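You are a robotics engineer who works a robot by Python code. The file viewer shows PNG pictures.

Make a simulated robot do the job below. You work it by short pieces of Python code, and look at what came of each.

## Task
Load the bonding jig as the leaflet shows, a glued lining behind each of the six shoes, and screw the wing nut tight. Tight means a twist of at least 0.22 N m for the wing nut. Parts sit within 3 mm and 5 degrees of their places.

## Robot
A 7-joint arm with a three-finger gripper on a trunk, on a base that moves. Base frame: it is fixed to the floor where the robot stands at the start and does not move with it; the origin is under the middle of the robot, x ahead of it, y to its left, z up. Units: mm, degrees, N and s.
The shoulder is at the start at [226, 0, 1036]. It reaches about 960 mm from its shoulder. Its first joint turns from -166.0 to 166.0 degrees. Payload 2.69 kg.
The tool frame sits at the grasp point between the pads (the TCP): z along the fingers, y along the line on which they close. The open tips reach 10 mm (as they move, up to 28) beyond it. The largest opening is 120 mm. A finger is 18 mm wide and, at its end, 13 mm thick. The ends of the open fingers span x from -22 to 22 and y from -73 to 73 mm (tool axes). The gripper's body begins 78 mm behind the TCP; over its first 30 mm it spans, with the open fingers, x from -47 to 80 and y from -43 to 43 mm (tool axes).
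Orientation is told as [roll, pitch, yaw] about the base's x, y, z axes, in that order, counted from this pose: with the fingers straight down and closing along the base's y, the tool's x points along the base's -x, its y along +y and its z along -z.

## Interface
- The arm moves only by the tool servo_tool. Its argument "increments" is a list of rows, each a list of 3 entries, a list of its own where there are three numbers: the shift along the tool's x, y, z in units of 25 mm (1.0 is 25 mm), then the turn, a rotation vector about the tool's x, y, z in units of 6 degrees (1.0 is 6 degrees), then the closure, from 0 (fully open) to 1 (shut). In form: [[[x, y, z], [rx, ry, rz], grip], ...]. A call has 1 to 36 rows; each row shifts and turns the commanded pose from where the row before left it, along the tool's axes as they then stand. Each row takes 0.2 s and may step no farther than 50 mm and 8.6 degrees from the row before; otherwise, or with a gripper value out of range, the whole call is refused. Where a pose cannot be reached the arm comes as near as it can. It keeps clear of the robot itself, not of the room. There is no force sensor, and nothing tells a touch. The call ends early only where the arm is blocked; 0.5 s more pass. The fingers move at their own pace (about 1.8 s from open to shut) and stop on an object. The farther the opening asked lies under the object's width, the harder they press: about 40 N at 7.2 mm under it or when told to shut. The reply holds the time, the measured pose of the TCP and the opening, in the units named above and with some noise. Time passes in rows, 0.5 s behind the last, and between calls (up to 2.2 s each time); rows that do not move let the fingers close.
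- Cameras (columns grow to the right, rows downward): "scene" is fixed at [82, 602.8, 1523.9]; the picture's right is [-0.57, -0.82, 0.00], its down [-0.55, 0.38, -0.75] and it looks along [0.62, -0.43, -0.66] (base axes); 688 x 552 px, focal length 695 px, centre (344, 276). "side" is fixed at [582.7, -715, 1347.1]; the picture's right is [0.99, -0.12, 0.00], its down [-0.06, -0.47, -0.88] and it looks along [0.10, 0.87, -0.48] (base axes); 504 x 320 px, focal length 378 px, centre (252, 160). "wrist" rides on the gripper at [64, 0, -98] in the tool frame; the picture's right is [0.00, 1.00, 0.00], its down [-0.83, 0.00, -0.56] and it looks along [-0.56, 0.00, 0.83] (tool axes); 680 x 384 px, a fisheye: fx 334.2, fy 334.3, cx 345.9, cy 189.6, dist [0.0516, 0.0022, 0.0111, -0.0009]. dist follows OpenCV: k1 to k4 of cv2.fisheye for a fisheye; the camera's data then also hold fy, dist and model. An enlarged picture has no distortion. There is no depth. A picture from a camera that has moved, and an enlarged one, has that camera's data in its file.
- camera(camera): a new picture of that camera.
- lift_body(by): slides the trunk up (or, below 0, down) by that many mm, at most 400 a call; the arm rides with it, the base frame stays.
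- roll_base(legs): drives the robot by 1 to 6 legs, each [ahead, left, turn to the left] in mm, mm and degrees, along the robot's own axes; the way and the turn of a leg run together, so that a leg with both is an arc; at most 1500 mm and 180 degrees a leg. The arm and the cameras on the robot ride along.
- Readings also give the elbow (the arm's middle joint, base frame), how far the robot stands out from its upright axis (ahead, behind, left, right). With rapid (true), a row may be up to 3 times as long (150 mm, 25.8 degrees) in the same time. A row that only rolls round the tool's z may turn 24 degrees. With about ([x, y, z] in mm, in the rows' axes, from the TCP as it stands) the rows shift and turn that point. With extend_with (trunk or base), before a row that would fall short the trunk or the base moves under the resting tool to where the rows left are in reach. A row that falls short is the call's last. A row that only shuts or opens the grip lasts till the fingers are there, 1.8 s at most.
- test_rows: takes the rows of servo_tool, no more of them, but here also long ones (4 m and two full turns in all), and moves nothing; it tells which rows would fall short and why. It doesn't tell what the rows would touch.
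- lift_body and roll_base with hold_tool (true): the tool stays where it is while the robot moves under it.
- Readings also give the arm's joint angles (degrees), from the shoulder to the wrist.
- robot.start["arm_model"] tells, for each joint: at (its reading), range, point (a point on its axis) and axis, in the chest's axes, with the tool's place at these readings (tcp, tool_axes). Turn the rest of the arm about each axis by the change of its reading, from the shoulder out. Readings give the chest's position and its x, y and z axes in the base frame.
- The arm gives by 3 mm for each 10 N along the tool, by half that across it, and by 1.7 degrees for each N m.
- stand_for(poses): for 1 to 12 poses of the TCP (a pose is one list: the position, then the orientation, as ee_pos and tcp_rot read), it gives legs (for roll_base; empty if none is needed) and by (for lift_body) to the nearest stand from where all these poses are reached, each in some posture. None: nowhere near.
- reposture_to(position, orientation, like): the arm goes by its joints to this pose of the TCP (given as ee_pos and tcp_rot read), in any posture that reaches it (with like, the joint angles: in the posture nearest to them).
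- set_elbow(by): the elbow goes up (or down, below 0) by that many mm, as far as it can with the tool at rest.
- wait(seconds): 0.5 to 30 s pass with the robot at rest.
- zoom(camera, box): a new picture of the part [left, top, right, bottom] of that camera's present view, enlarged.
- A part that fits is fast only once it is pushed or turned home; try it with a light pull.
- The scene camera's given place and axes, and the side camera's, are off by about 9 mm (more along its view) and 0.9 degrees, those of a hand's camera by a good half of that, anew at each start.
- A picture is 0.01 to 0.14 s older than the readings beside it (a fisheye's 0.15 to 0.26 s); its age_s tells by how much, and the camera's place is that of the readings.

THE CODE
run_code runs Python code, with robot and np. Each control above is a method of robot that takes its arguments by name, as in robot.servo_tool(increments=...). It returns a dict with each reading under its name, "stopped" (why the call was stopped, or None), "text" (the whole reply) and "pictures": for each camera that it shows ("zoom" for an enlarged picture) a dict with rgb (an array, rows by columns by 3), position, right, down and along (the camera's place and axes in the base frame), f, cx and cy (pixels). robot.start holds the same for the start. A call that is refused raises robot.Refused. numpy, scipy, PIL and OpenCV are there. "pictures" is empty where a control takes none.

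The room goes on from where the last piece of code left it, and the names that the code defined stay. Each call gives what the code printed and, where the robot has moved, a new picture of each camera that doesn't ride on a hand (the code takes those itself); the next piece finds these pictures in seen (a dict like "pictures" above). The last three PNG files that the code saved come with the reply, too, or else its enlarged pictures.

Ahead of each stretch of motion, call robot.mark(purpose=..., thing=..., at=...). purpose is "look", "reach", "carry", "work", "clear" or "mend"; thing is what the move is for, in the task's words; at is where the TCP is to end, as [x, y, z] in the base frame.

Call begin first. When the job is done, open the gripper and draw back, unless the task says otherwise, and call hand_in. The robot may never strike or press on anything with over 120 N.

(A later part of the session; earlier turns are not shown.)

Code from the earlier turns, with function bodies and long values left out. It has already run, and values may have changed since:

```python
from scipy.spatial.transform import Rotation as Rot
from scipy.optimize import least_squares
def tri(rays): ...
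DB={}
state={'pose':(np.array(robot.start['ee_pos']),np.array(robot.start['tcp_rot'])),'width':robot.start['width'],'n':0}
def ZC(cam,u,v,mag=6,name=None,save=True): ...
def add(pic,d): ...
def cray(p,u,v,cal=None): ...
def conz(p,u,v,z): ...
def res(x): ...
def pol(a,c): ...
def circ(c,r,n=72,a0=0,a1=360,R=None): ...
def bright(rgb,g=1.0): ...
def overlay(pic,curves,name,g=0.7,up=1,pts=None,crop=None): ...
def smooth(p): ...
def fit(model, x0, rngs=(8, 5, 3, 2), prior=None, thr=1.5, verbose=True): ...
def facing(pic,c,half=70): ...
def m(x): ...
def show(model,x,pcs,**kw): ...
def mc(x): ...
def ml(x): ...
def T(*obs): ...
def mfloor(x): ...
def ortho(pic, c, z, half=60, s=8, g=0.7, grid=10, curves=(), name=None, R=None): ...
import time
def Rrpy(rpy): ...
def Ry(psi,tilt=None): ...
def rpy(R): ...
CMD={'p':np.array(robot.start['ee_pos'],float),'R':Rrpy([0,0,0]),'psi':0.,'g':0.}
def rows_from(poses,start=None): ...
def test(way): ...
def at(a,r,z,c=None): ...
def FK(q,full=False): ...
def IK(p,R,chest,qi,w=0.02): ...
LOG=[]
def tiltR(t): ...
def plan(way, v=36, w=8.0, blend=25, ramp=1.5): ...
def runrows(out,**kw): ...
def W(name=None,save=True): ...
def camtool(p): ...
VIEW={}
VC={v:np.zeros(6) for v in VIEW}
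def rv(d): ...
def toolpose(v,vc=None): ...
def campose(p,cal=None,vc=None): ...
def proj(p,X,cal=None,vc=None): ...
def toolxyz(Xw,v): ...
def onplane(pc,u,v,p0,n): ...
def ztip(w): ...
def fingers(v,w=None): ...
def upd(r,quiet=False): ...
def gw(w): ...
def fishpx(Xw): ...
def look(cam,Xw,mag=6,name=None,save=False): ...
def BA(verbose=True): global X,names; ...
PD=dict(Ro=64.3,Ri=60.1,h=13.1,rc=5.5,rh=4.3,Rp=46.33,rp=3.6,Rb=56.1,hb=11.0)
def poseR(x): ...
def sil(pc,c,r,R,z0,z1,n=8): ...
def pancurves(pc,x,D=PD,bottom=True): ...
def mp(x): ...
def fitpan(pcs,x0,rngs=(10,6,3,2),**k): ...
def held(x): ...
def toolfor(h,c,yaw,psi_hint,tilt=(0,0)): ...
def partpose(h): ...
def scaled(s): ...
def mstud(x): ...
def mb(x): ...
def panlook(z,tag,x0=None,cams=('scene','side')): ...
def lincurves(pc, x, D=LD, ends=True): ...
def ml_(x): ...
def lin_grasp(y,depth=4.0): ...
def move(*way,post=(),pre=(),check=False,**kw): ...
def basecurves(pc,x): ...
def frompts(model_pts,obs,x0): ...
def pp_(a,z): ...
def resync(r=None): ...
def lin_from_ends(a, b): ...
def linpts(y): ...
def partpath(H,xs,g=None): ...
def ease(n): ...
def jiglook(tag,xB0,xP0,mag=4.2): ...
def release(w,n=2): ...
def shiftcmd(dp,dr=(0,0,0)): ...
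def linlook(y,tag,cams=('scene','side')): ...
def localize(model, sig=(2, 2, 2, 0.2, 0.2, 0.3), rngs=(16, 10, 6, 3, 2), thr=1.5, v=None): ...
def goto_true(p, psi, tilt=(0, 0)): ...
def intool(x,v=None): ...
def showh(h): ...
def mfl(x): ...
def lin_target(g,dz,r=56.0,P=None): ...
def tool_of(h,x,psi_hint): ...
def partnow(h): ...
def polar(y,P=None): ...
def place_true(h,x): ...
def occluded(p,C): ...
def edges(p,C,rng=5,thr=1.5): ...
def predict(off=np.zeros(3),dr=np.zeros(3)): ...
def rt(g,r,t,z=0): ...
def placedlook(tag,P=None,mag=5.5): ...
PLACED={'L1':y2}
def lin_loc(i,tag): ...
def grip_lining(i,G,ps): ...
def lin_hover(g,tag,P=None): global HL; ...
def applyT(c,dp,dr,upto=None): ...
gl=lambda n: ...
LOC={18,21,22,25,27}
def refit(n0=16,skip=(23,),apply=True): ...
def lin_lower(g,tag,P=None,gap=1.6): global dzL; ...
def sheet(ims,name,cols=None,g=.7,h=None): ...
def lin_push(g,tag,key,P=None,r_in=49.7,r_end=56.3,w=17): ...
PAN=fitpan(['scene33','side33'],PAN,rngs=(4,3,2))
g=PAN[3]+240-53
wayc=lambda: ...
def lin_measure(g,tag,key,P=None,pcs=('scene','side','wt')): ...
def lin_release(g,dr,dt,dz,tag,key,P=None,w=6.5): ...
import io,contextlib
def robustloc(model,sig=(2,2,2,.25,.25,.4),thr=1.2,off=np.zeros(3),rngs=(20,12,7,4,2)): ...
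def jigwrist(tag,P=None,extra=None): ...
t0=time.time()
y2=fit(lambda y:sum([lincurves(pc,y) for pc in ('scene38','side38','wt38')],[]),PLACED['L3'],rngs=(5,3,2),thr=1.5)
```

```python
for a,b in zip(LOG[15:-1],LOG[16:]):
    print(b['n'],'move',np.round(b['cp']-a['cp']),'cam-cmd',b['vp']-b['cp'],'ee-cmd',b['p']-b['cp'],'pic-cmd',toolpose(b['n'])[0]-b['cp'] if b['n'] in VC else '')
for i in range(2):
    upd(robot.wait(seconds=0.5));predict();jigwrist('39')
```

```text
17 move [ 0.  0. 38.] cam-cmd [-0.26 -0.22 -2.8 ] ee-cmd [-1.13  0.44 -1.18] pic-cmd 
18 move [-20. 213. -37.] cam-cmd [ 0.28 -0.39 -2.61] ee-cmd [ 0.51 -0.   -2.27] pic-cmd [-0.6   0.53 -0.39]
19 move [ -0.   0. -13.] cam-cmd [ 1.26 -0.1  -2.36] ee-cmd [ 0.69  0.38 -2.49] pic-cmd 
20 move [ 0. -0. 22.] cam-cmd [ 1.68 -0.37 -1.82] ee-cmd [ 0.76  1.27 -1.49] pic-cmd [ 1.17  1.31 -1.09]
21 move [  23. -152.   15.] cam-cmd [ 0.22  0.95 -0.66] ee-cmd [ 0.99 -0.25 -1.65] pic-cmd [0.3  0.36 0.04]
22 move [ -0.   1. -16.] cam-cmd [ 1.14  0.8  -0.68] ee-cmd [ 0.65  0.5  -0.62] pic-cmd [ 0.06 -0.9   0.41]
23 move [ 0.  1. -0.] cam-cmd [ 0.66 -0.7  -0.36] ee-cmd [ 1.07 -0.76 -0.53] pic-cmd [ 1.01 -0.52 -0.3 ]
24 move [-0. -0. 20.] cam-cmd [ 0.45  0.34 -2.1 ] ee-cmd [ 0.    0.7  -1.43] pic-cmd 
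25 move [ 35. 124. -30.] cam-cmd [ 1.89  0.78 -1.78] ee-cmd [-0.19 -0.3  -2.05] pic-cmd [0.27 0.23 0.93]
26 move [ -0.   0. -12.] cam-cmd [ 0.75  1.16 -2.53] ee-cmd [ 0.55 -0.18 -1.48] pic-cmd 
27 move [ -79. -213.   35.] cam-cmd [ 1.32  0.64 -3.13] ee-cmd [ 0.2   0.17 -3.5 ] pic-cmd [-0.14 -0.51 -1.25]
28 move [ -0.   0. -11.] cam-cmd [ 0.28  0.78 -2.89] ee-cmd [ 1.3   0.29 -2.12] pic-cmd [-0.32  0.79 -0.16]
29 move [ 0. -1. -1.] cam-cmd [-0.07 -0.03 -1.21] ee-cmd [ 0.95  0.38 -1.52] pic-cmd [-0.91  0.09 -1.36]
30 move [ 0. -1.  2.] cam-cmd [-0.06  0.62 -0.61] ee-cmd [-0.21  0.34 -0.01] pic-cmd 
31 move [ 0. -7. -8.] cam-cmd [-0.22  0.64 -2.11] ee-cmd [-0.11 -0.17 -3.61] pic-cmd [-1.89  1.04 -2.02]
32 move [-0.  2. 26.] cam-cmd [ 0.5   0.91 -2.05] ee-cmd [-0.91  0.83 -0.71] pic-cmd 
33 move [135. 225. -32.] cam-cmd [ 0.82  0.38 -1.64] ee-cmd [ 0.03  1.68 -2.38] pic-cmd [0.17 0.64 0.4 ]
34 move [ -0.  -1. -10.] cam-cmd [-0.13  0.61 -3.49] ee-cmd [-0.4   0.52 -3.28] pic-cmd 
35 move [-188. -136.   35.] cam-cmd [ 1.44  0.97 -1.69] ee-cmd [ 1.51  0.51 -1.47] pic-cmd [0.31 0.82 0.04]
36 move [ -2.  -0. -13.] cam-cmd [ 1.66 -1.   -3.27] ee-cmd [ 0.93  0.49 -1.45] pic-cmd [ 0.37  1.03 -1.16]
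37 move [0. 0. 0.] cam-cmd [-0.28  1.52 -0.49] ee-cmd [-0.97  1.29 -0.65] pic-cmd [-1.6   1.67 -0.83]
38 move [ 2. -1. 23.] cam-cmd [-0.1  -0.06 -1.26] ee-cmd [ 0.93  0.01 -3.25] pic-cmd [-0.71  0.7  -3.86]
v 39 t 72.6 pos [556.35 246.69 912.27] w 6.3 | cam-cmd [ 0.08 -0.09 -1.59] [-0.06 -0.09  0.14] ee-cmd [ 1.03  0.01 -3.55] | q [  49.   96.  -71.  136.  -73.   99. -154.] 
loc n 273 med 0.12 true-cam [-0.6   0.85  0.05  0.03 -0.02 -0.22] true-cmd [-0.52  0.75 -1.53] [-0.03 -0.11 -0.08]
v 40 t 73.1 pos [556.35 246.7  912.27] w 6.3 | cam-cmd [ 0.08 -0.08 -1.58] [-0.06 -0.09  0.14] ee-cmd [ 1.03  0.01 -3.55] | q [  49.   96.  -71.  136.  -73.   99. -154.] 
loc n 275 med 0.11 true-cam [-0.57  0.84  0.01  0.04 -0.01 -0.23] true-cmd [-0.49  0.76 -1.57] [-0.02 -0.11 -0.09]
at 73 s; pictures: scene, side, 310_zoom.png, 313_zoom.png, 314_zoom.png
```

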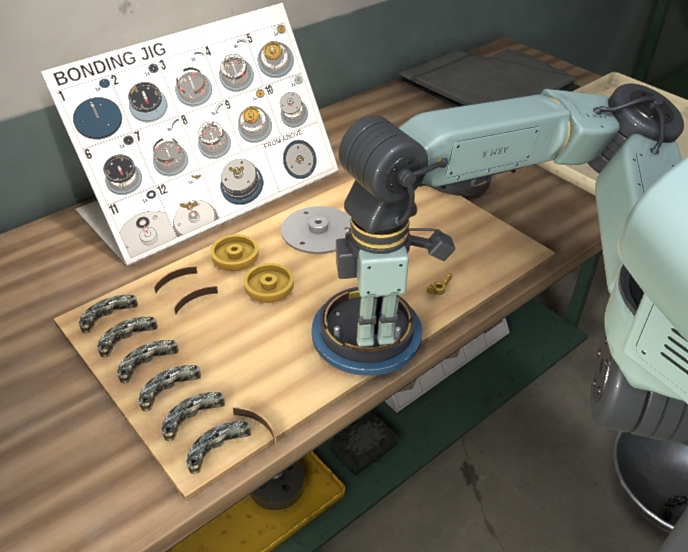

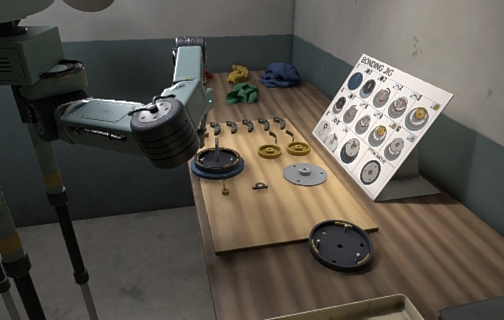

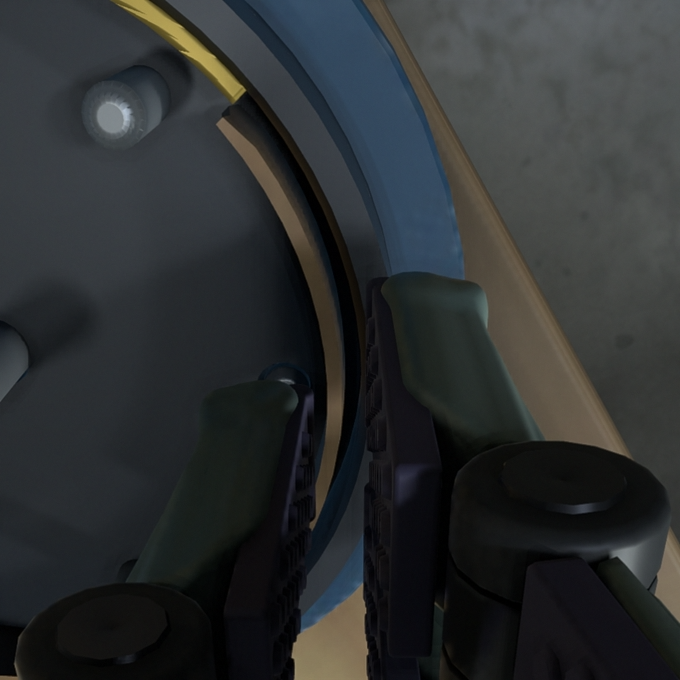

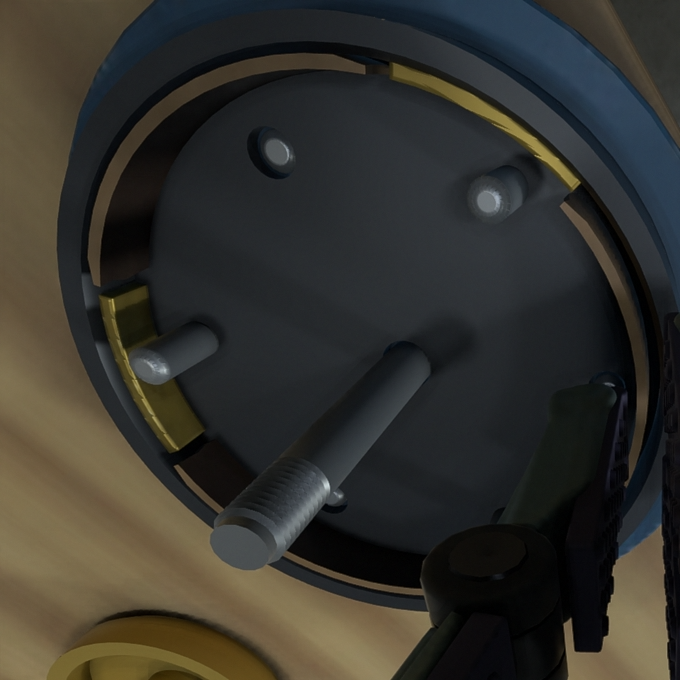

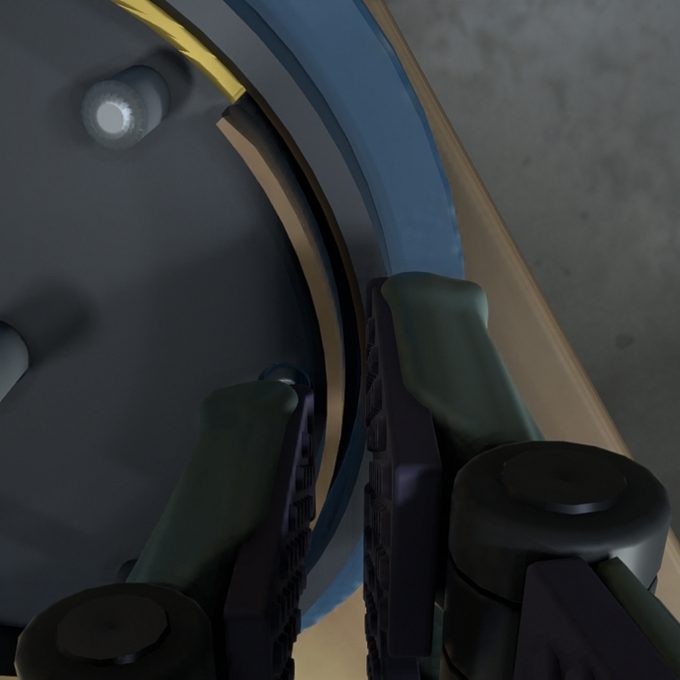

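```python
_move=move
def move(*way,post=(),pre=(),settle=2,**kw):
    gl_=list(post)[-1] if len(post) else ([d['g'] for d in way if 'g' in d] or list(pre) or [CMD['g']])[-1]
    return _move(*way,post=list(post)+[gl_]*(settle if way and not len(post) else 0),pre=pre,**kw)
LOC={29,37,39};refit()
def robustloc(model,sig=(2,2,2,.25,.25,.4),thr=1.2,off=np.zeros(3),rngs=(20,12,7,4,2)):
    v=state['n'];p,R=VIEW[v];best=None
    dr=np.degrees(Rot.from_matrix(CMD['R']@R.T).as_rotvec())
    for x0 in (np.r_[-.8,.3,0,.1,.12,-.2],np.r_[CMD['p']-p,dr],np.r_[state['pose'][0]+[-.7,.3,0]-p,.1,.12,-.2]):
        for rg in (rngs,rngs[2:]):
            VC[v]=x0.copy()
            with contextlib.redirect_stdout(io.StringIO()): localize(model,sig=sig,rngs=rg,thr=thr)
            sc=sum(len(edges(DB[pc],C,1.5,thr)[0]) for pc,C in model())
            if best is None or sc>best[0]: best=(sc,VC[v].copy())
    VC[v]=best[1];LOC.add(v)
    return localize(model,sig=sig,rngs=(2,),thr=thr)
def goto_true(p,psi,tilt=(0,0),k=0.6):
    # command for the true pose p: takes out the share k of the present error (the rest is redrawn at each move)
    tp,tR=toolpose(state['n']);e=np.degrees(Rot.from_matrix(tR@CMD['R'].T).as_rotvec());R=rv(-k*e)@Ry(psi,tiltR(tilt))
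    s=least_squares(lambda y:np.degrees(Rot.from_matrix(Ry(y[0],tiltR(y[1:]))@R.T).as_rotvec()),[psi,0,0])
    return dict(p=np.array(p)-k*(tp-CMD['p']),psi=s.x[0],tilt=s.x[1:])
def lin_push(g,tag,key,P=None,r_in=49.3,r_end=56.5,w=17.5,opened=False):
    PP=PAN if P is None else P
    zr=PP[2]+PD['h']+ztip(w);ps=g-90+360*np.round((CMD['psi']-g+90)/360)
    robot.mark(purpose='work',thing='lining pressed home against the pan wall',at=list(map(float,at(g,r_end+w/2,zr-7,PP[:2]))))
    a=goto_true(at(g,r_in+w/2,zr+2.5,PP[:2]),ps);b=goto_true(at(g,r_in+w/2,zr-7,PP[:2]),ps);c=goto_true(at(g,r_end+w/2,zr-7,PP[:2]),ps)
    if not opened:
        move(dict(a,g=gw(w),v=8),post=[gw(w)])
        assert state['width']>w-1.5
        move(dict(b,v=5,b=1),dict(c,v=2.5))
    else:
        assert state['width']>w-1.5
        move(dict(a,p=np.r_[a['p'][:2],CMD['p'][2]+0.5],v=2,b=0.3),dict(b,v=5,b=1),dict(c,v=2.5))
    p,R=jigwrist(tag,P);placedlook(tag,P)
    print('inner pad r',np.linalg.norm(p[:2]-PP[:2])-state['width']/2)
    lin_measure(g,tag,key,P)
lin_push(g,'42','L3')
```

```text
refit [-0.97  0.81 -1.27 -0.05  0.04 -0.01 -1.44  0.36  0.64] rms 0.6606265678090211
29 [608. 165. 890.] true-cmd [ 0.09 -0.69 -0.13] cam-cmd [ 0.93 -0.81  0.02]
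37 [554. 248. 890.] true-cmd [-0.62  0.88  0.44] cam-cmd [0.7  0.73 0.77]
39 [555. 248. 913.] true-cmd [ 0.45 -0.06 -0.27] cam-cmd [ 1.05 -0.9  -0.32]
v 41 t 74.2 pos [554.96 248.34 891.06] w 17.1 | cam-cmd [ 0.88 -0.52 -2.63] [-0.27  0.02  0.13] ee-cmd [ 0.82 -0.27 -1.59] | q [  50.   95.  -75.  137.  -75.   97. -154.] 
v 42 t 76.1 pos [549.47 252.02 883.32] w 17.5 | cam-cmd [ 1.79 -0.15 -0.88] [-0.29 -0.12 -0.05] ee-cmd [ 2.91  0.72 -0.79] | q [  49.   95.  -76.  138.  -76.   96. -152.] 
loc n 212 med 0.15 true-cam [-0.    1.19  0.5  -0.01  0.11 -0.3 ] true-cmd [ 1.79  1.03 -0.37] [-0.3  -0.01 -0.34]
inner pad r 55.677276625116704
score 68
lining inner r (cw end, mid, ccw end) [56.2  56.14 55.7 ] angle 152.8 bottom above floor [0.11 0.11 0.11] tilt [0. 0.]
at 76 s; pictures: scene, side, a42.png
```

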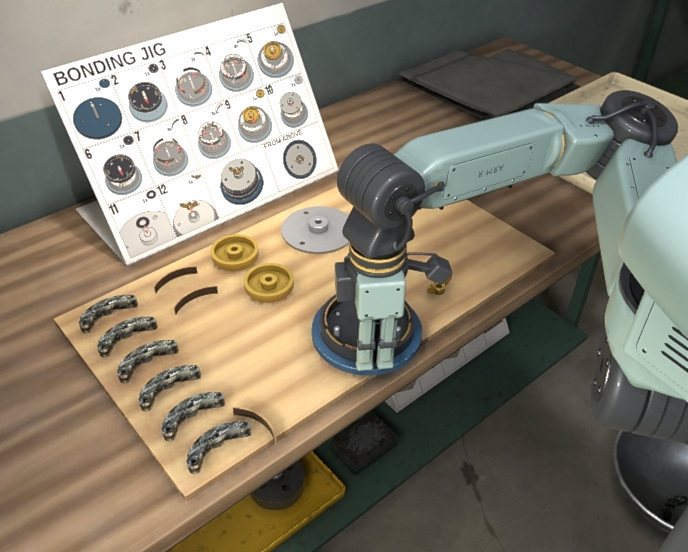

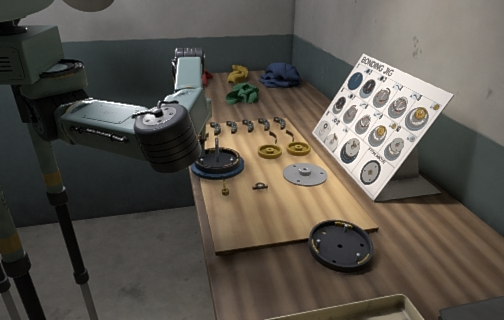

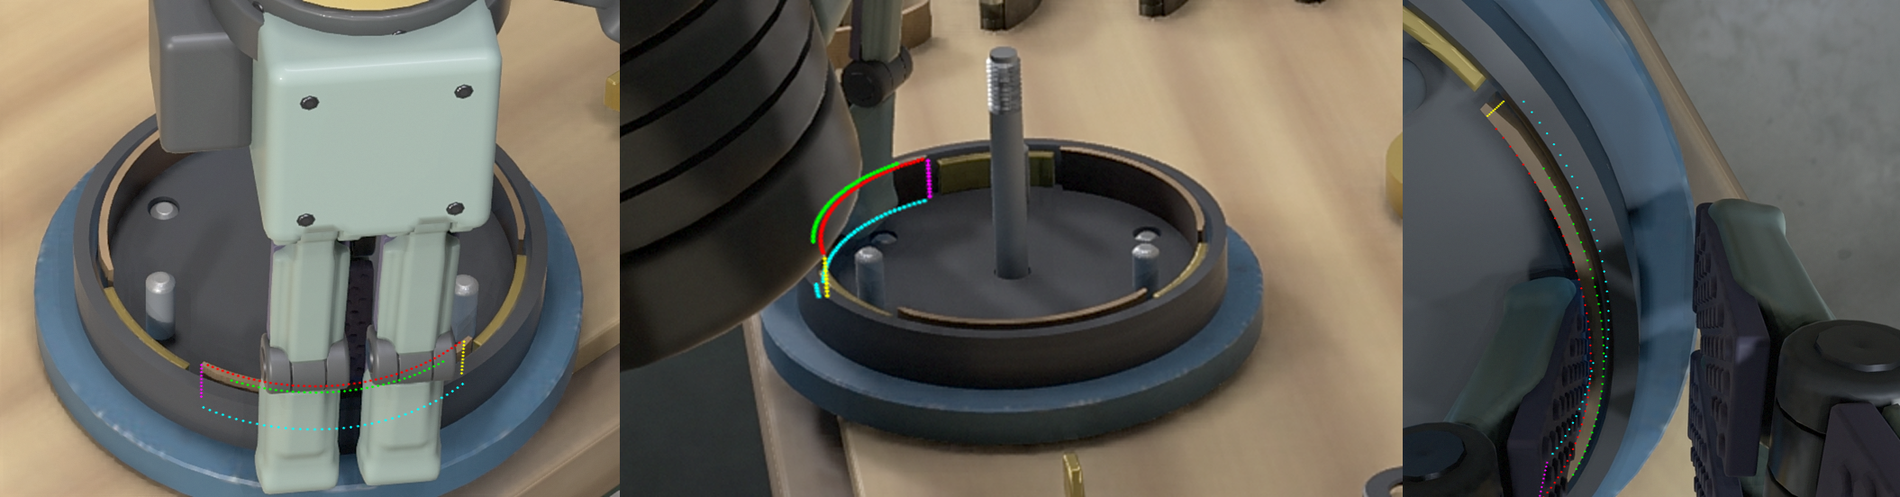

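```python
print(T(('sc_sh12',262.5,451),('sd_lin123',91,76.5)))
# outer arc (top far edge seen by the scene camera and the side camera), small holes
def ms(x):
    c=[x[0],x[1],x[2]]
    return [('sc_sh12',circ(c,x[3],50,-35,50)),('sd_lin123',circ(c,x[3],40,-30,5))]
c0=conz('sc_sh12',262.5,451,848);print(c0)
ortho('sc_sh12',(556,470),848,48,12,name='a43.png',grid=5,g=.6)
ortho('w18c',(556,450),848,35,12,name='b43.png',grid=5,g=1.2);
```

```text
(array([540.44, 506.7 , 849.32]), [np.float64(0.0029727467792787774), np.float64(0.0029727467792246515)])
[541.35 506.49 848.  ]
at 76 s; pictures: a43.png, b43.png
```

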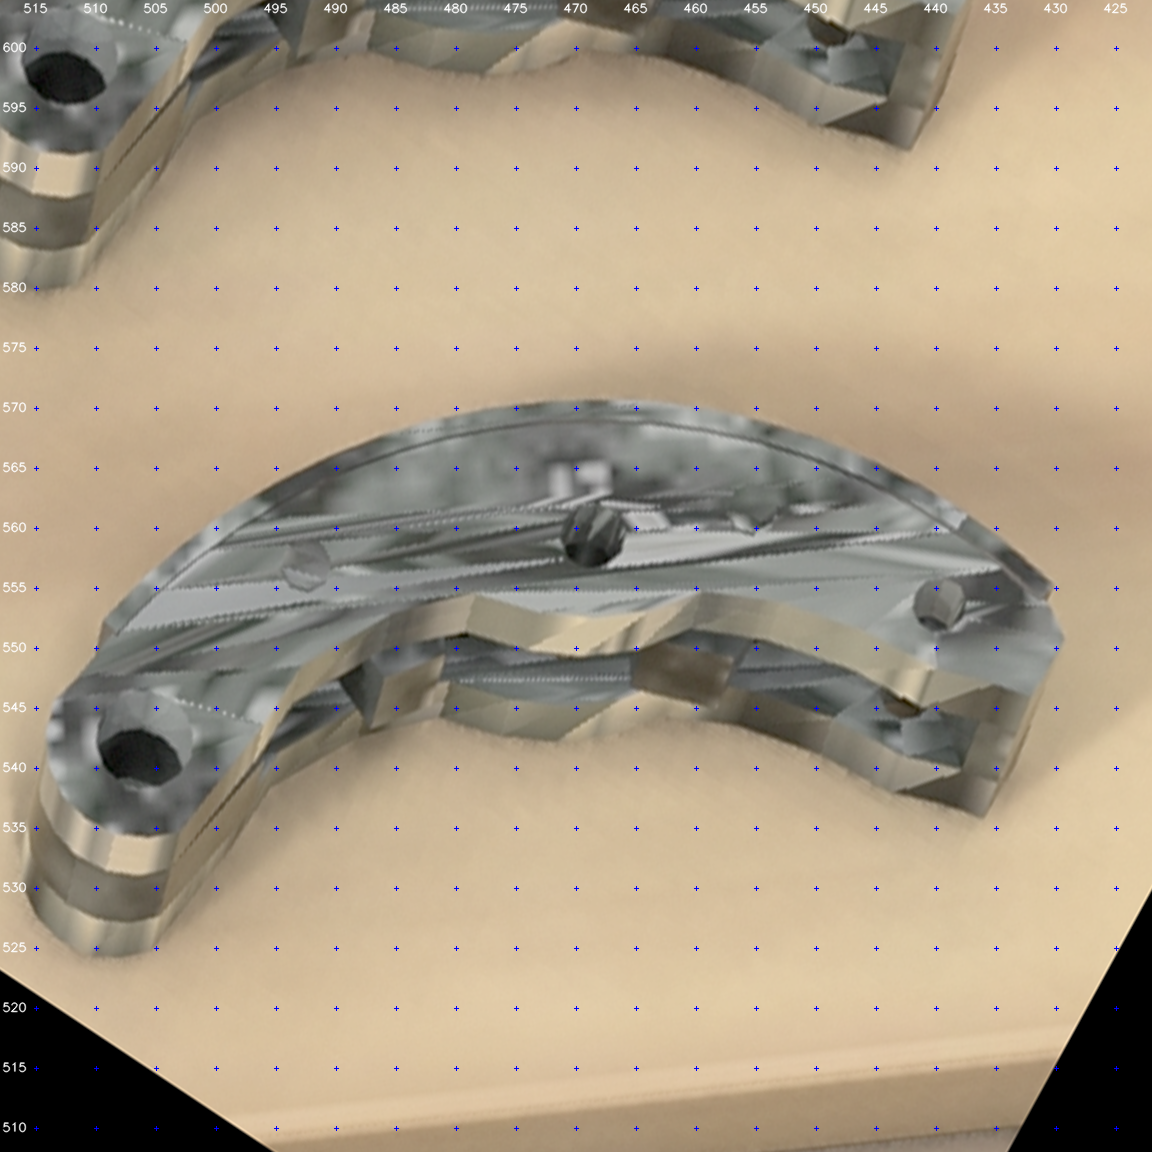

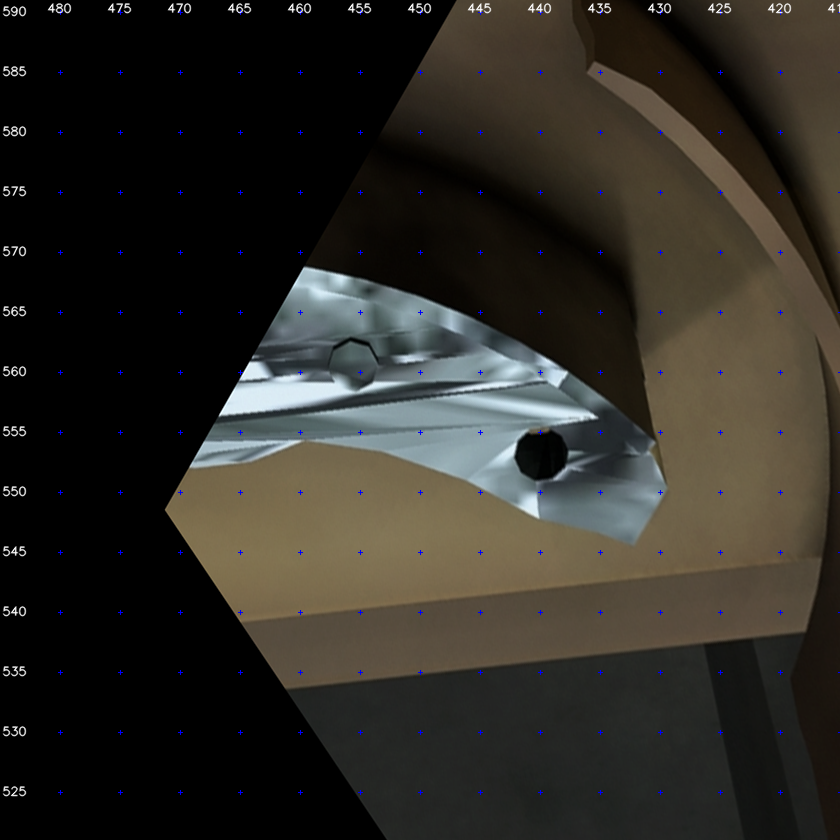

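```python
def o2w(u,v): return np.array([470+48-(u+.5)/12,556+48-(v+.5)/12])[::-1]
arc=np.array([o2w(*q) for q in [(104,622),(180,548),(260,492),(340,451),(430,420),(520,404),(610,399),(700,406),(790,425),(880,461),(970,516),(1053,585)]])
s=least_squares(lambda x:np.hypot(*(arc-x[:2]).T)-x[2],[515,468,55]);Cc=s.x[:2];Rs=s.x[2];piv=o2w(145,737)
dp_=piv-Cc;print(s.x,s.fun,np.linalg.norm(dp_),np.degrees(np.arctan2(dp_[1],dp_[0])))
a0=np.degrees(np.arctan2(dp_[1],dp_[0]))-53;Rz=rv([0,0,a0])[:2,:2]
loc=lambda u,v:Rz.T@(o2w(u,v)-Cc)
inner=np.array([loc(*q) for q in [(1047,603),(1063,636),(1031,694),(935,671),(865,632),(785,605),(700,591),(645,612),(580,618),(535,616),(472,592),(425,607),(380,627),(335,655),(298,686),(258,738),(215,792),(172,833),(140,838),(105,830),(75,810),(55,780),(46,735),(58,695),(98,650)]])
print(a0);print(np.c_[inner,np.hypot(*inner.T),np.degrees(np.arctan2(inner[:,1],inner[:,0]))])
ae=[np.degrees(np.arctan2(*loc(*q)[::-1])) for q in ((1053,585),(104,622))];print(ae,loc(145,737),loc(595,535),loc(940,604))
# pin diameter from the close wrist picture
pc_=at(PAN[3]+240,PD['Rp'],PAN[2],PAN[:2])
fit(lambda x:[('w37e',circ([x[0],x[1],PAN[2]+17.2],x[2],60))],[*pc_[:2],3.9],rngs=(16,8,4,2));
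```

```text
[516.36 468.21  54.43] [ 0.04  0.03 -0.02 -0.02 -0.02 -0.11 -0.07  0.02  0.18  0.12 -0.06 -0.08] 45.87040417055904 55.19351902909997
2.193519029099967
[[ 35.89 -38.91  52.93 -47.31]
 [ 33.09 -40.13  52.01 -50.5 ]
 [ 28.36 -37.28  46.84 -52.74]
 [ 30.58 -29.36  42.4  -43.83]
 [ 34.05 -23.66  41.46 -34.79]
 [ 36.56 -17.08  40.35 -25.05]
 [ 37.99 -10.05  39.3  -14.81]
 [ 36.42  -5.4   36.82  -8.44]
 [ 36.13   0.03  36.13   0.05]
 [ 36.44   3.77  36.63   5.91]
 [ 38.64   8.94  39.66  13.03]
 [ 37.54  12.9   39.69  18.97]
 [ 36.02  16.71  39.71  24.89]
 [ 33.83  20.55  39.58  31.28]
 [ 31.36  23.73  39.33  37.11]
 [ 27.16  27.23  38.46  45.07]
 [ 22.8   30.98  38.47  53.65]
 [ 19.53  34.69  39.81  60.63]
 [ 19.21  37.37  42.02  62.79]
 [ 19.99  40.26  44.95  63.6 ]
 [ 21.75  42.7   47.92  63.  ]
 [ 24.31  44.27  50.5   61.22]
 [ 28.09  44.87  52.94  57.95]
 [ 31.38  43.74  53.84  54.35]
 [ 35.    40.27  53.35  49.  ]]
[np.float64(-46.562378132174395), np.float64(46.76200357331208)] [27.61 36.63] [42.99 -1.48] [ 36.15 -29.99]
fit n 27 med 0.12 [564.54 202.03   3.94]
at 76 s; pictures: none, as the robot has not moved
```

```python
SH=dict(R=Rs,inner=inner,piv=loc(145,737),h=15.0)
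def resamp(P,step=1.2):
    out=[]
    for a,b in zip(P[:-1],P[1:]):
        n=max(3,int(np.linalg.norm(b-a)/step));out.append(a+(b-a)*((np.arange(n)+.5)/n)[:,None])
    return out
def shoelocal():
    z=lambda P:np.c_[P,np.zeros(len(P))]
    L=[circ([0,0,0],SH['R'],70,-45.5,45.5),circ([*SH['piv'],0],SH.get('rh',3.95),28)]
    L.append(z(np.vstack(resamp(SH['inner'][1:]))))
    return L
SL=shoelocal()
def shoecurves(pc,x,bottom=False):
    # x: centre of curvature at the top face, yaw of the mid direction, tilts
    R=poseR(x);c=np.array(x[:3]);L=[c+C@R.T for C in SL]
    if bottom:
        o=campose(DB[pc])[0];a=np.radians(np.linspace(-45,45,40));n=np.stack([np.cos(a),np.sin(a),0*a],1)@R.T;P=c+n*SH['R']-R[:,2]*SH['h']
        if ((o-P[20])@n[20])>0: L.append(P)
    return [(pc,C) for C in L]
SHO=[];u6=np.array([56.85,6.23])
x=fit(lambda x:sum([shoecurves(pc,[*(x[:2]+u6*i),x[2],x[3],0,0]) for i,pcs in enumerate([('sc_sh12','sd_lin123'),('sc_sh12','sd_lin123'),('sc_sh34','sd_lin123'),('sc_sh34','sd_lin456'),('sc_sh56','sd_lin456'),('sc_sh56','sd_lin456')]) for pc in pcs],[]),[*Cc,848,a0],rngs=(6,4,2),thr=2)
zs=x[2]
for i,pcs in enumerate([('sc_sh12','sd_lin123'),('sc_sh12','sd_lin123'),('sc_sh34','sd_lin123'),('sc_sh34','sd_lin456'),('sc_sh56','sd_lin456'),('sc_sh56','sd_lin456')]):
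    y=fit(lambda y:sum([shoecurves(pc,[y[0],y[1],zs,y[2],0,0]) for pc in pcs],[]),[*(x[:2]+u6*i),x[3]],rngs=(5,3,2),thr=2);SHO.append(np.array([y[0],y[1],zs,y[2],0,0]))
overlay('sd_lin456',[C for y in SHO[2:] for q,C in shoecurves('sd_lin456',y,True)],'a43.png',up=3)
def shoe_target(g,dz,rot=0,P=None):
    # shoe on the pin of gap g, swung inward by rot degrees, bottom dz above the floor
    P=PAN if P is None else P
    pin=at(g+53,PD['Rp'],P[2]+SH['h']+dz,P[:2]);yaw=g-rot
    return np.r_[pin-rv([0,0,yaw])@[*SH['piv'],0],yaw,0,0]
GA=26.0
def shoe_grasp(y,depth=4.5,ga=GA):
    return at(y[3]+ga,46.2,y[2]+ztip(16)-depth,y[:2]),y[3]+ga-90
for rot in (5,8):
    Gp,ps=shoe_grasp(shoe_target(152.6,25,rot));Gq,_=shoe_grasp(shoe_target(152.6,3,rot))
    G1,p1=shoe_grasp(SHO[0])
    out=plan([dict(dp=[0,0,40]),dict(p=Gp+[0,0,10],psi=ps),dict(p=Gq)]);print(rot,Gp,ps,robot.test_rows(increments=rows_from([(k[:3],Ry(k[3],tiltR(k[4:])),g_) for k,g_ in out[:36]]))['text'])
print(state['r']['text'])
```

```text
fit n 1238 med 0.39 [515.73 468.56 848.7    2.09]
fit n 200 med 0.37 [515.79 468.51   2.01]
fit n 204 med 0.43 [572.62 474.72   2.15]
fit n 214 med 0.4 [629.47 481.     2.13]
fit n 214 med 0.42 [686.27 487.31   1.98]
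fit n 217 med 0.3 [743.1  493.51   2.15]
fit n 216 med 0.23 [799.9  499.74   2.08]
5 [561.09 223.39 913.16] 83.6 would fall short: row 5 (row 5: joint 6, 7 at its end (1 is at the shoulder); short by 8.0 mm and 2.0 degrees; another posture of the arm reaches the last pose; with extend_with the robot looks for a place from which the rows are in reach)
8 [562.21 223.51 913.16] 80.6 every row is in reach
time_s: 76.1
ee_pos: [550.6, 252.9, 883.4]
tcp_rot: [-0.2, 0.2, 62.4]
width: 17.5
joint angles: [49.0, 94.6, -75.9, 138.1, -76.4, 96.2, -152.1]
elbow: [517.8, -106.7, 1072.7]
joints allow a turn about the tool's z of: [330.0, -20.0]
trunk travel left (down, up): [-613.0, 0.0]
robot x, y, heading: [32.6, 146.3, -0.1]
stands out: [577.0, 306.0, 306.0, 314.0]
chest position: [157.0, 145.6, 1036.8]
chest axes: [[1.0, -0.0029, -0.0001], [0.0029, 1.0, 0.0001], [0.0001, -0.0001, 1.0]]
at 76 s; pictures: scene, side, a43.png
```

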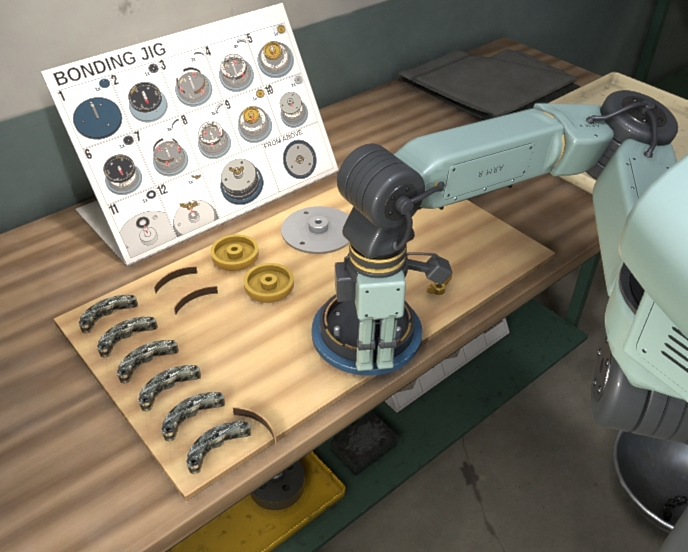

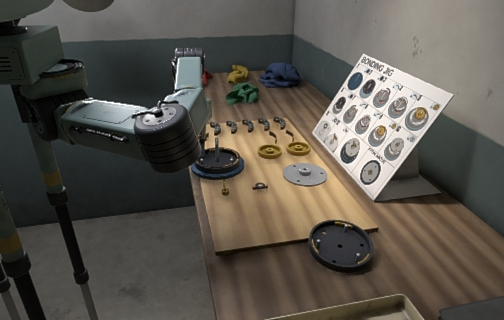

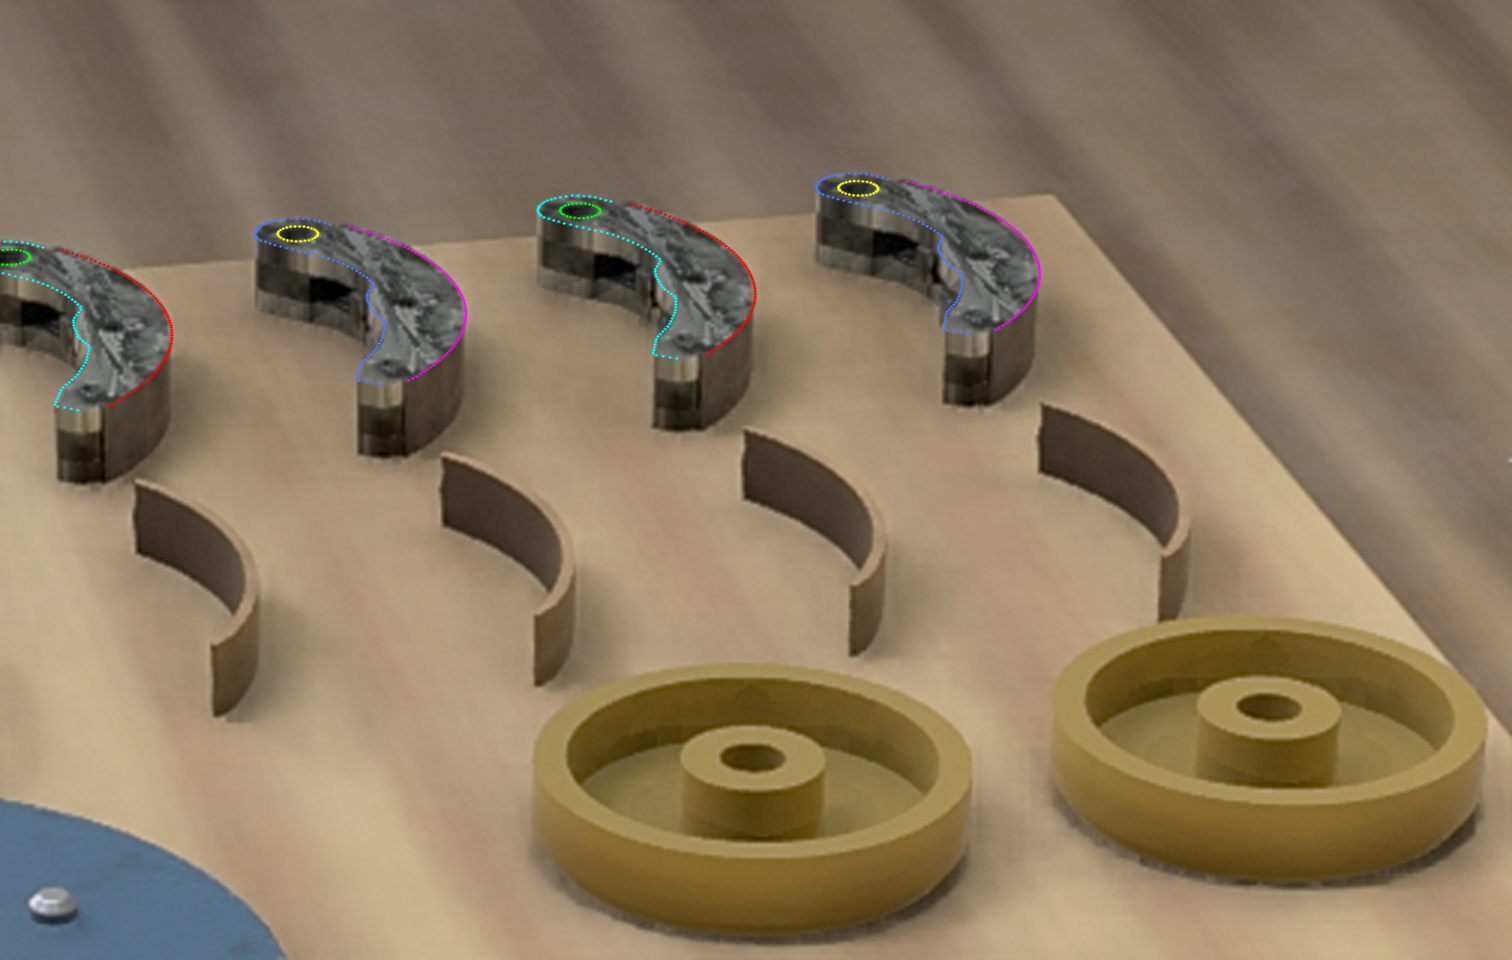

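```python
SH['h']=15.7
robot.mark(purpose='clear',thing='third lining',at=list(map(float,CMD['p']+[0,0,26])))
move(dict(dp=rt(g,-2.5,0,1),v=3,b=1),dict(dp=[0,0,25],v=14),settle=0)
G,ps=shoe_grasp(SHO[0])
robot.mark(purpose='reach',thing='first shoe',at=list(map(float,G)))
move(dict(p=[548,310,930],psi=35,g=gw(27),b=40),dict(p=G+[0,-30,48],psi=ps,tilt=[0,0],b=30),dict(p=G+[0,0,22],b=8),dict(p=G+[0,0,10],v=8),check=True)
sleft=list(range(6))
def shoe_loc(i,tag):
    pcs=[]
    for j in sleft:
        m_=at(SHO[j][3]+(20 if j==i else 10),45,SHO[j][2],SHO[j][:2]);u,v=fishpx(m_)
        if abs(j-i)<=1 and 40<u<640 and 20<v<360: look('wrist',m_,3,f'w{tag}_{j}');pcs.append((f'w{tag}_{j}',j))
    p,R=robustloc(lambda:sum([shoecurves(pc,SHO[j],True) for pc,j in pcs],[]),sig=(2,2,2,.1,.1,.3),thr=2)
    sheet([overlay(pc,[C for q,C in shoecurves(pc,SHO[j],True)],None,g=1) for pc,j in pcs],f'b{tag}.png')
    return p,R
shoe_loc(0,'44')
look('wrist',np.r_[SHO[0][:2],0]+rv([0,0,SHO[0][3]])@[*SH['piv'],0]+[0,0,zs],6,'w44p');sheet(['w44p'],'a44.png',g=1)
```

```text
v 43 t 77.6 pos [551.63 250.37 909.36] w 17.1 | cam-cmd [ 1.73 -0.65 -0.83] [-0.19 -0.03 -0.06] ee-cmd [ 1.89 -0.33 -0.89] | q [  49.   96.  -72.  137.  -72.   98. -153.] 
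v 44 t 82.1 pos [558.7  490.21 881.23] w 27.3 | cam-cmd [ 2.12  0.01 -0.35] [-0.1  -0.06  0.15] ee-cmd [ 1.32  0.8  -1.38] | q [  8. 107. -90. 111. -74.  84. -15.] 
loc n 94 med 0.22 true-cam [-1.35  0.12 -0.76  0.    0.   -0.04] true-cmd [ 0.77  0.13 -1.11] [-0.09 -0.06  0.11]
at 82 s; pictures: scene, side, b44.png, a44.png
```

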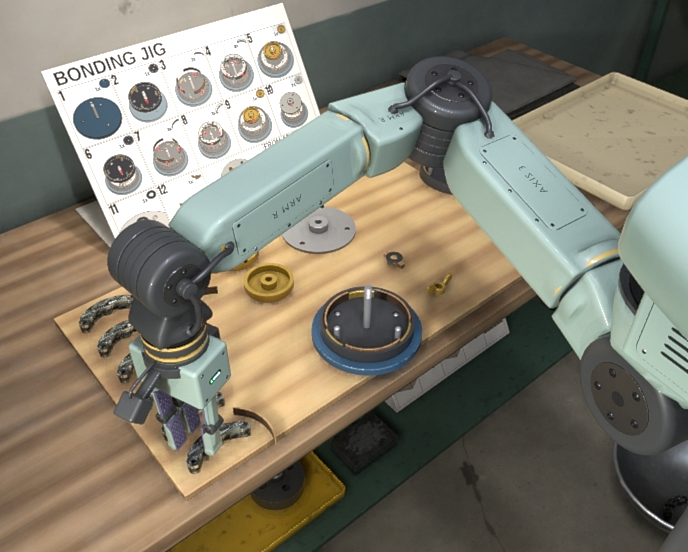

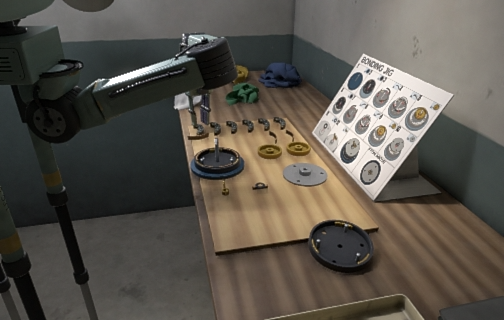

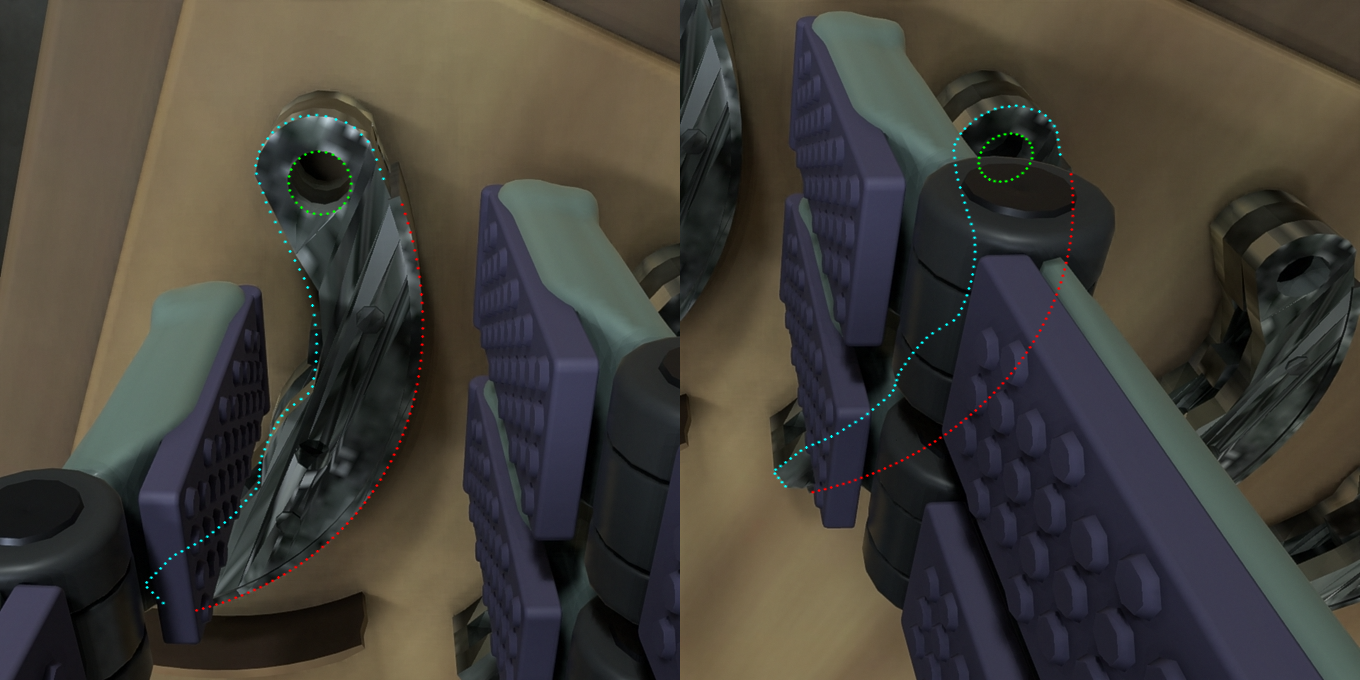

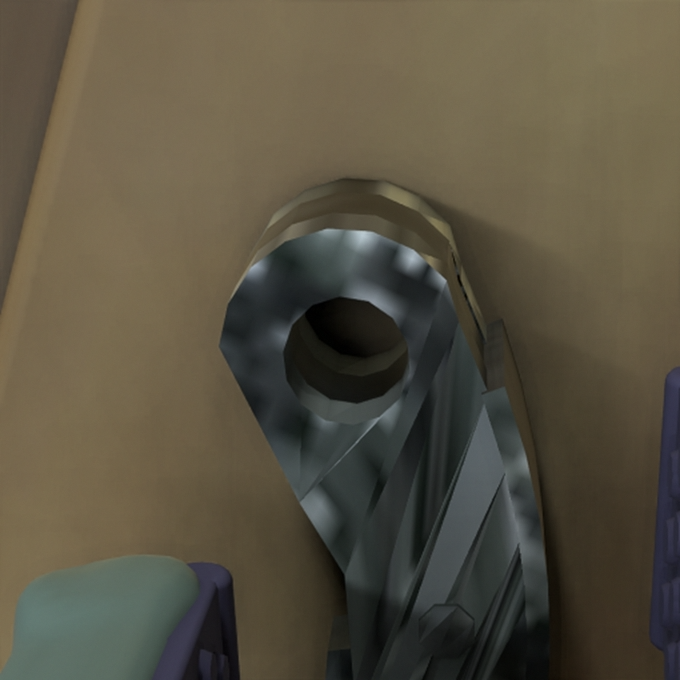

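```python
y=SHO[0];Rr=poseR(y)
h=fit(lambda x:[('w44p',y[:3]+circ([x[0],x[1],0],x[2],40)@Rr.T)],[*SH['piv'],3.95],rngs=(8,4,2),thr=1)
print(SH['piv'])
move(goto_true(G,ps),v=6)
p,R=shoe_loc(0,'45');print('tool-G',p-G,'depth',zs-(p[2]-ztip(16)))
```

```text
fit n 27 med 0.33 [27.56 36.61  4.01]
[27.61 36.63]
v 45 t 83.4 pos [558.29 490.62 871.71] w 27.3 | cam-cmd [ 2.17  0.5  -0.53] [-0.17 -0.22  0.29] ee-cmd [ 2.68  0.38 -0.64] | q [  8. 107. -90. 112. -75.  84. -15.] 
loc n 94 med 0.2 true-cam [-1.02 -0.32  0.01 -0.   -0.01 -0.01] true-cmd [ 1.16  0.18 -0.52] [-0.17 -0.23  0.28]
tool-G [0.69 0.1  0.14] depth 4.358251083639857
at 83 s; pictures: scene, side, b45.png
```

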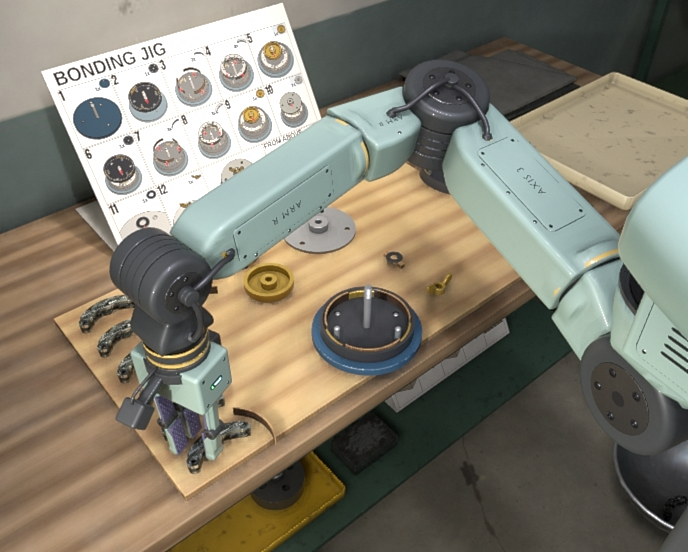

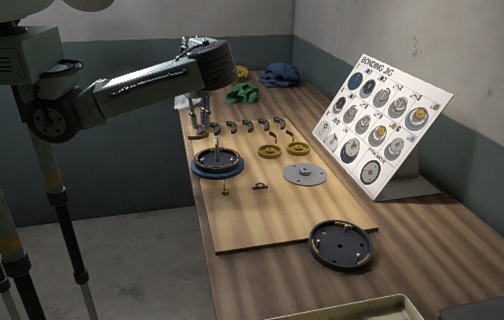

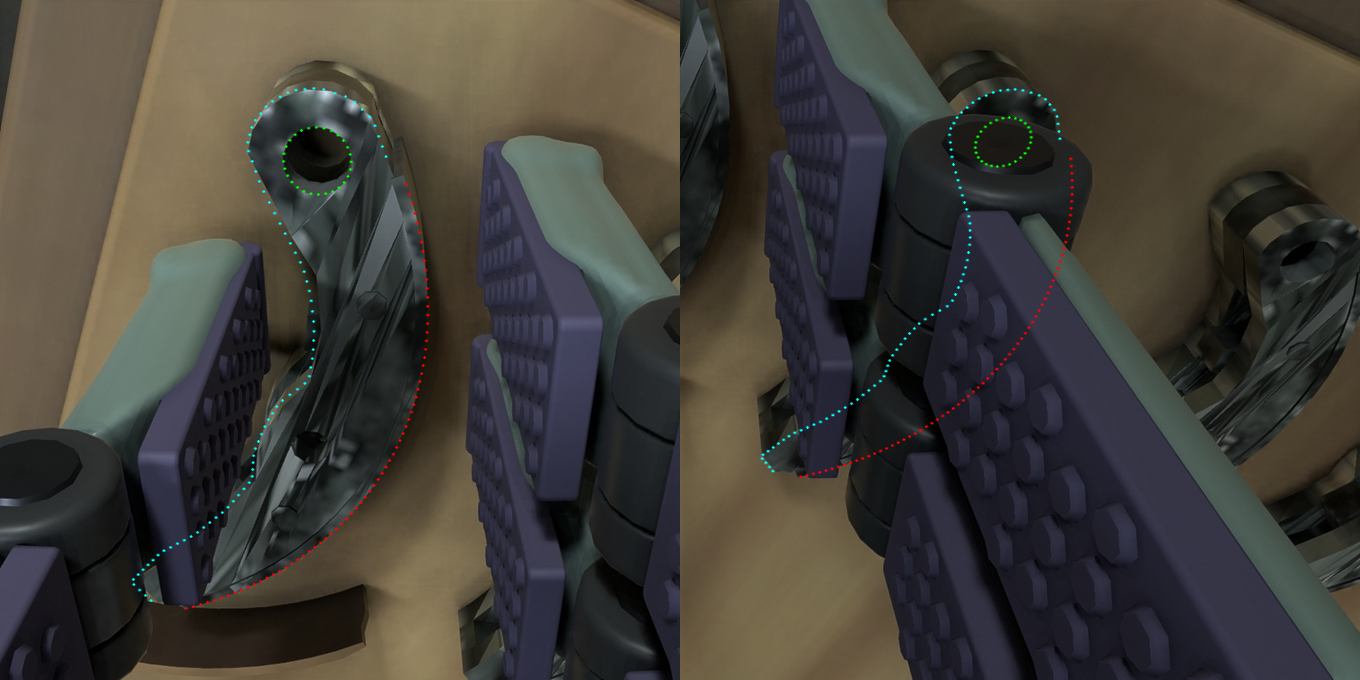

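```python
HS0=intool(SHO[0]);print(HS0[0])
move(pre=[gw(6)]*2);print(state['width']);assert 13<state['width']<19
g=PAN[3]+120-53
robot.mark(purpose='carry',thing='first shoe onto its pin',at=list(map(float,shoe_grasp(shoe_target(g,3.5,0))[0])))
move(dict(dp=[0,0,24],v=12))
sleft.remove(0)
def shoe_inhand(tag,h0,fixed=True):
    y=partnow(h0);m_=at(y[3]+22,45,y[2],y[:2]);look('wrist',m_,3,'ws'+tag);look('wrist',y[:3]+poseR(y)@[*SH['piv'],0],6,'wh'+tag);pcs=['ws'+tag,'wh'+tag]
    if fixed:
        look('scene',m_,6,'scene'+tag);look('side',m_,6,'side'+tag)
    pri=lambda y_:np.r_[(intool(y_)[0][2]-h0[0][2])/0.7,np.degrees(Rot.from_matrix(intool(y_)[1]@h0[1].T).as_rotvec())/[1.5,1.5,3]]
    best=None
    for rg in ((24,14,8,4,2),(10,6,3,2)):
        y2=fit(lambda y:sum([shoecurves(pc,y,True) for pc in pcs],[]),y,rngs=rg,thr=2,prior=pri,verbose=False)
        sc=sum(len(edges(DB[pc],C,1.5,2)[0]) for pc_ in pcs for pc,C in shoecurves(pc_,y2,True))
        if best is None or sc>best[0]: best=(sc,y2)
    y2=best[1];h=intool(y2);print('score',best[0],'shoe',y2,'pivot in tool',h[0]+h[1]@[*SH['piv'],0],'turn in hand',np.degrees(Rot.from_matrix(h[1]@h0[1].T).as_rotvec()))
    sheet([overlay(pc,[C for q,C in shoecurves(pc,y2,True)],None,g=.85) for pc in pcs],f'b{tag}.png')
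    if fixed: sheet([overlay(pc+tag,[C for q,C in shoecurves(pc+tag,y2,True)],None,up=2) for pc in ('scene','side')],f'a{tag}.png',h=700)
    return y2,h
VC[state['n']]=np.r_[-1,0,0,0,0,0.]
y2,HS=shoe_inhand('47',HS0)
```

```text
[  0.49 -46.91  22.92]
v 46 t 84.6 pos [558.34 490.62 871.62] w 16.3 | cam-cmd [ 2.22  0.5  -0.62] [-0.17 -0.24  0.3 ] ee-cmd [ 2.68  0.38 -0.74] | q [  8. 107. -90. 112. -75.  84. -15.] 
16.3
v 47 t 85.9 pos [558.07 489.85 896.38] w 16.3 | cam-cmd [ 1.95 -0.27  0.14] [-0.19 -0.14  0.21] ee-cmd [2.38 0.38 0.56] | q [  8. 108. -88. 111. -72.  86. -16.] 
score 79 shoe [517.21 467.34 873.39   2.6   -1.06   1.05] pivot in tool [20.17 -5.08 24.11] turn in hand [ 1.34 -0.46 -0.67]
at 86 s; pictures: scene, side, b47.png, a47.png
```

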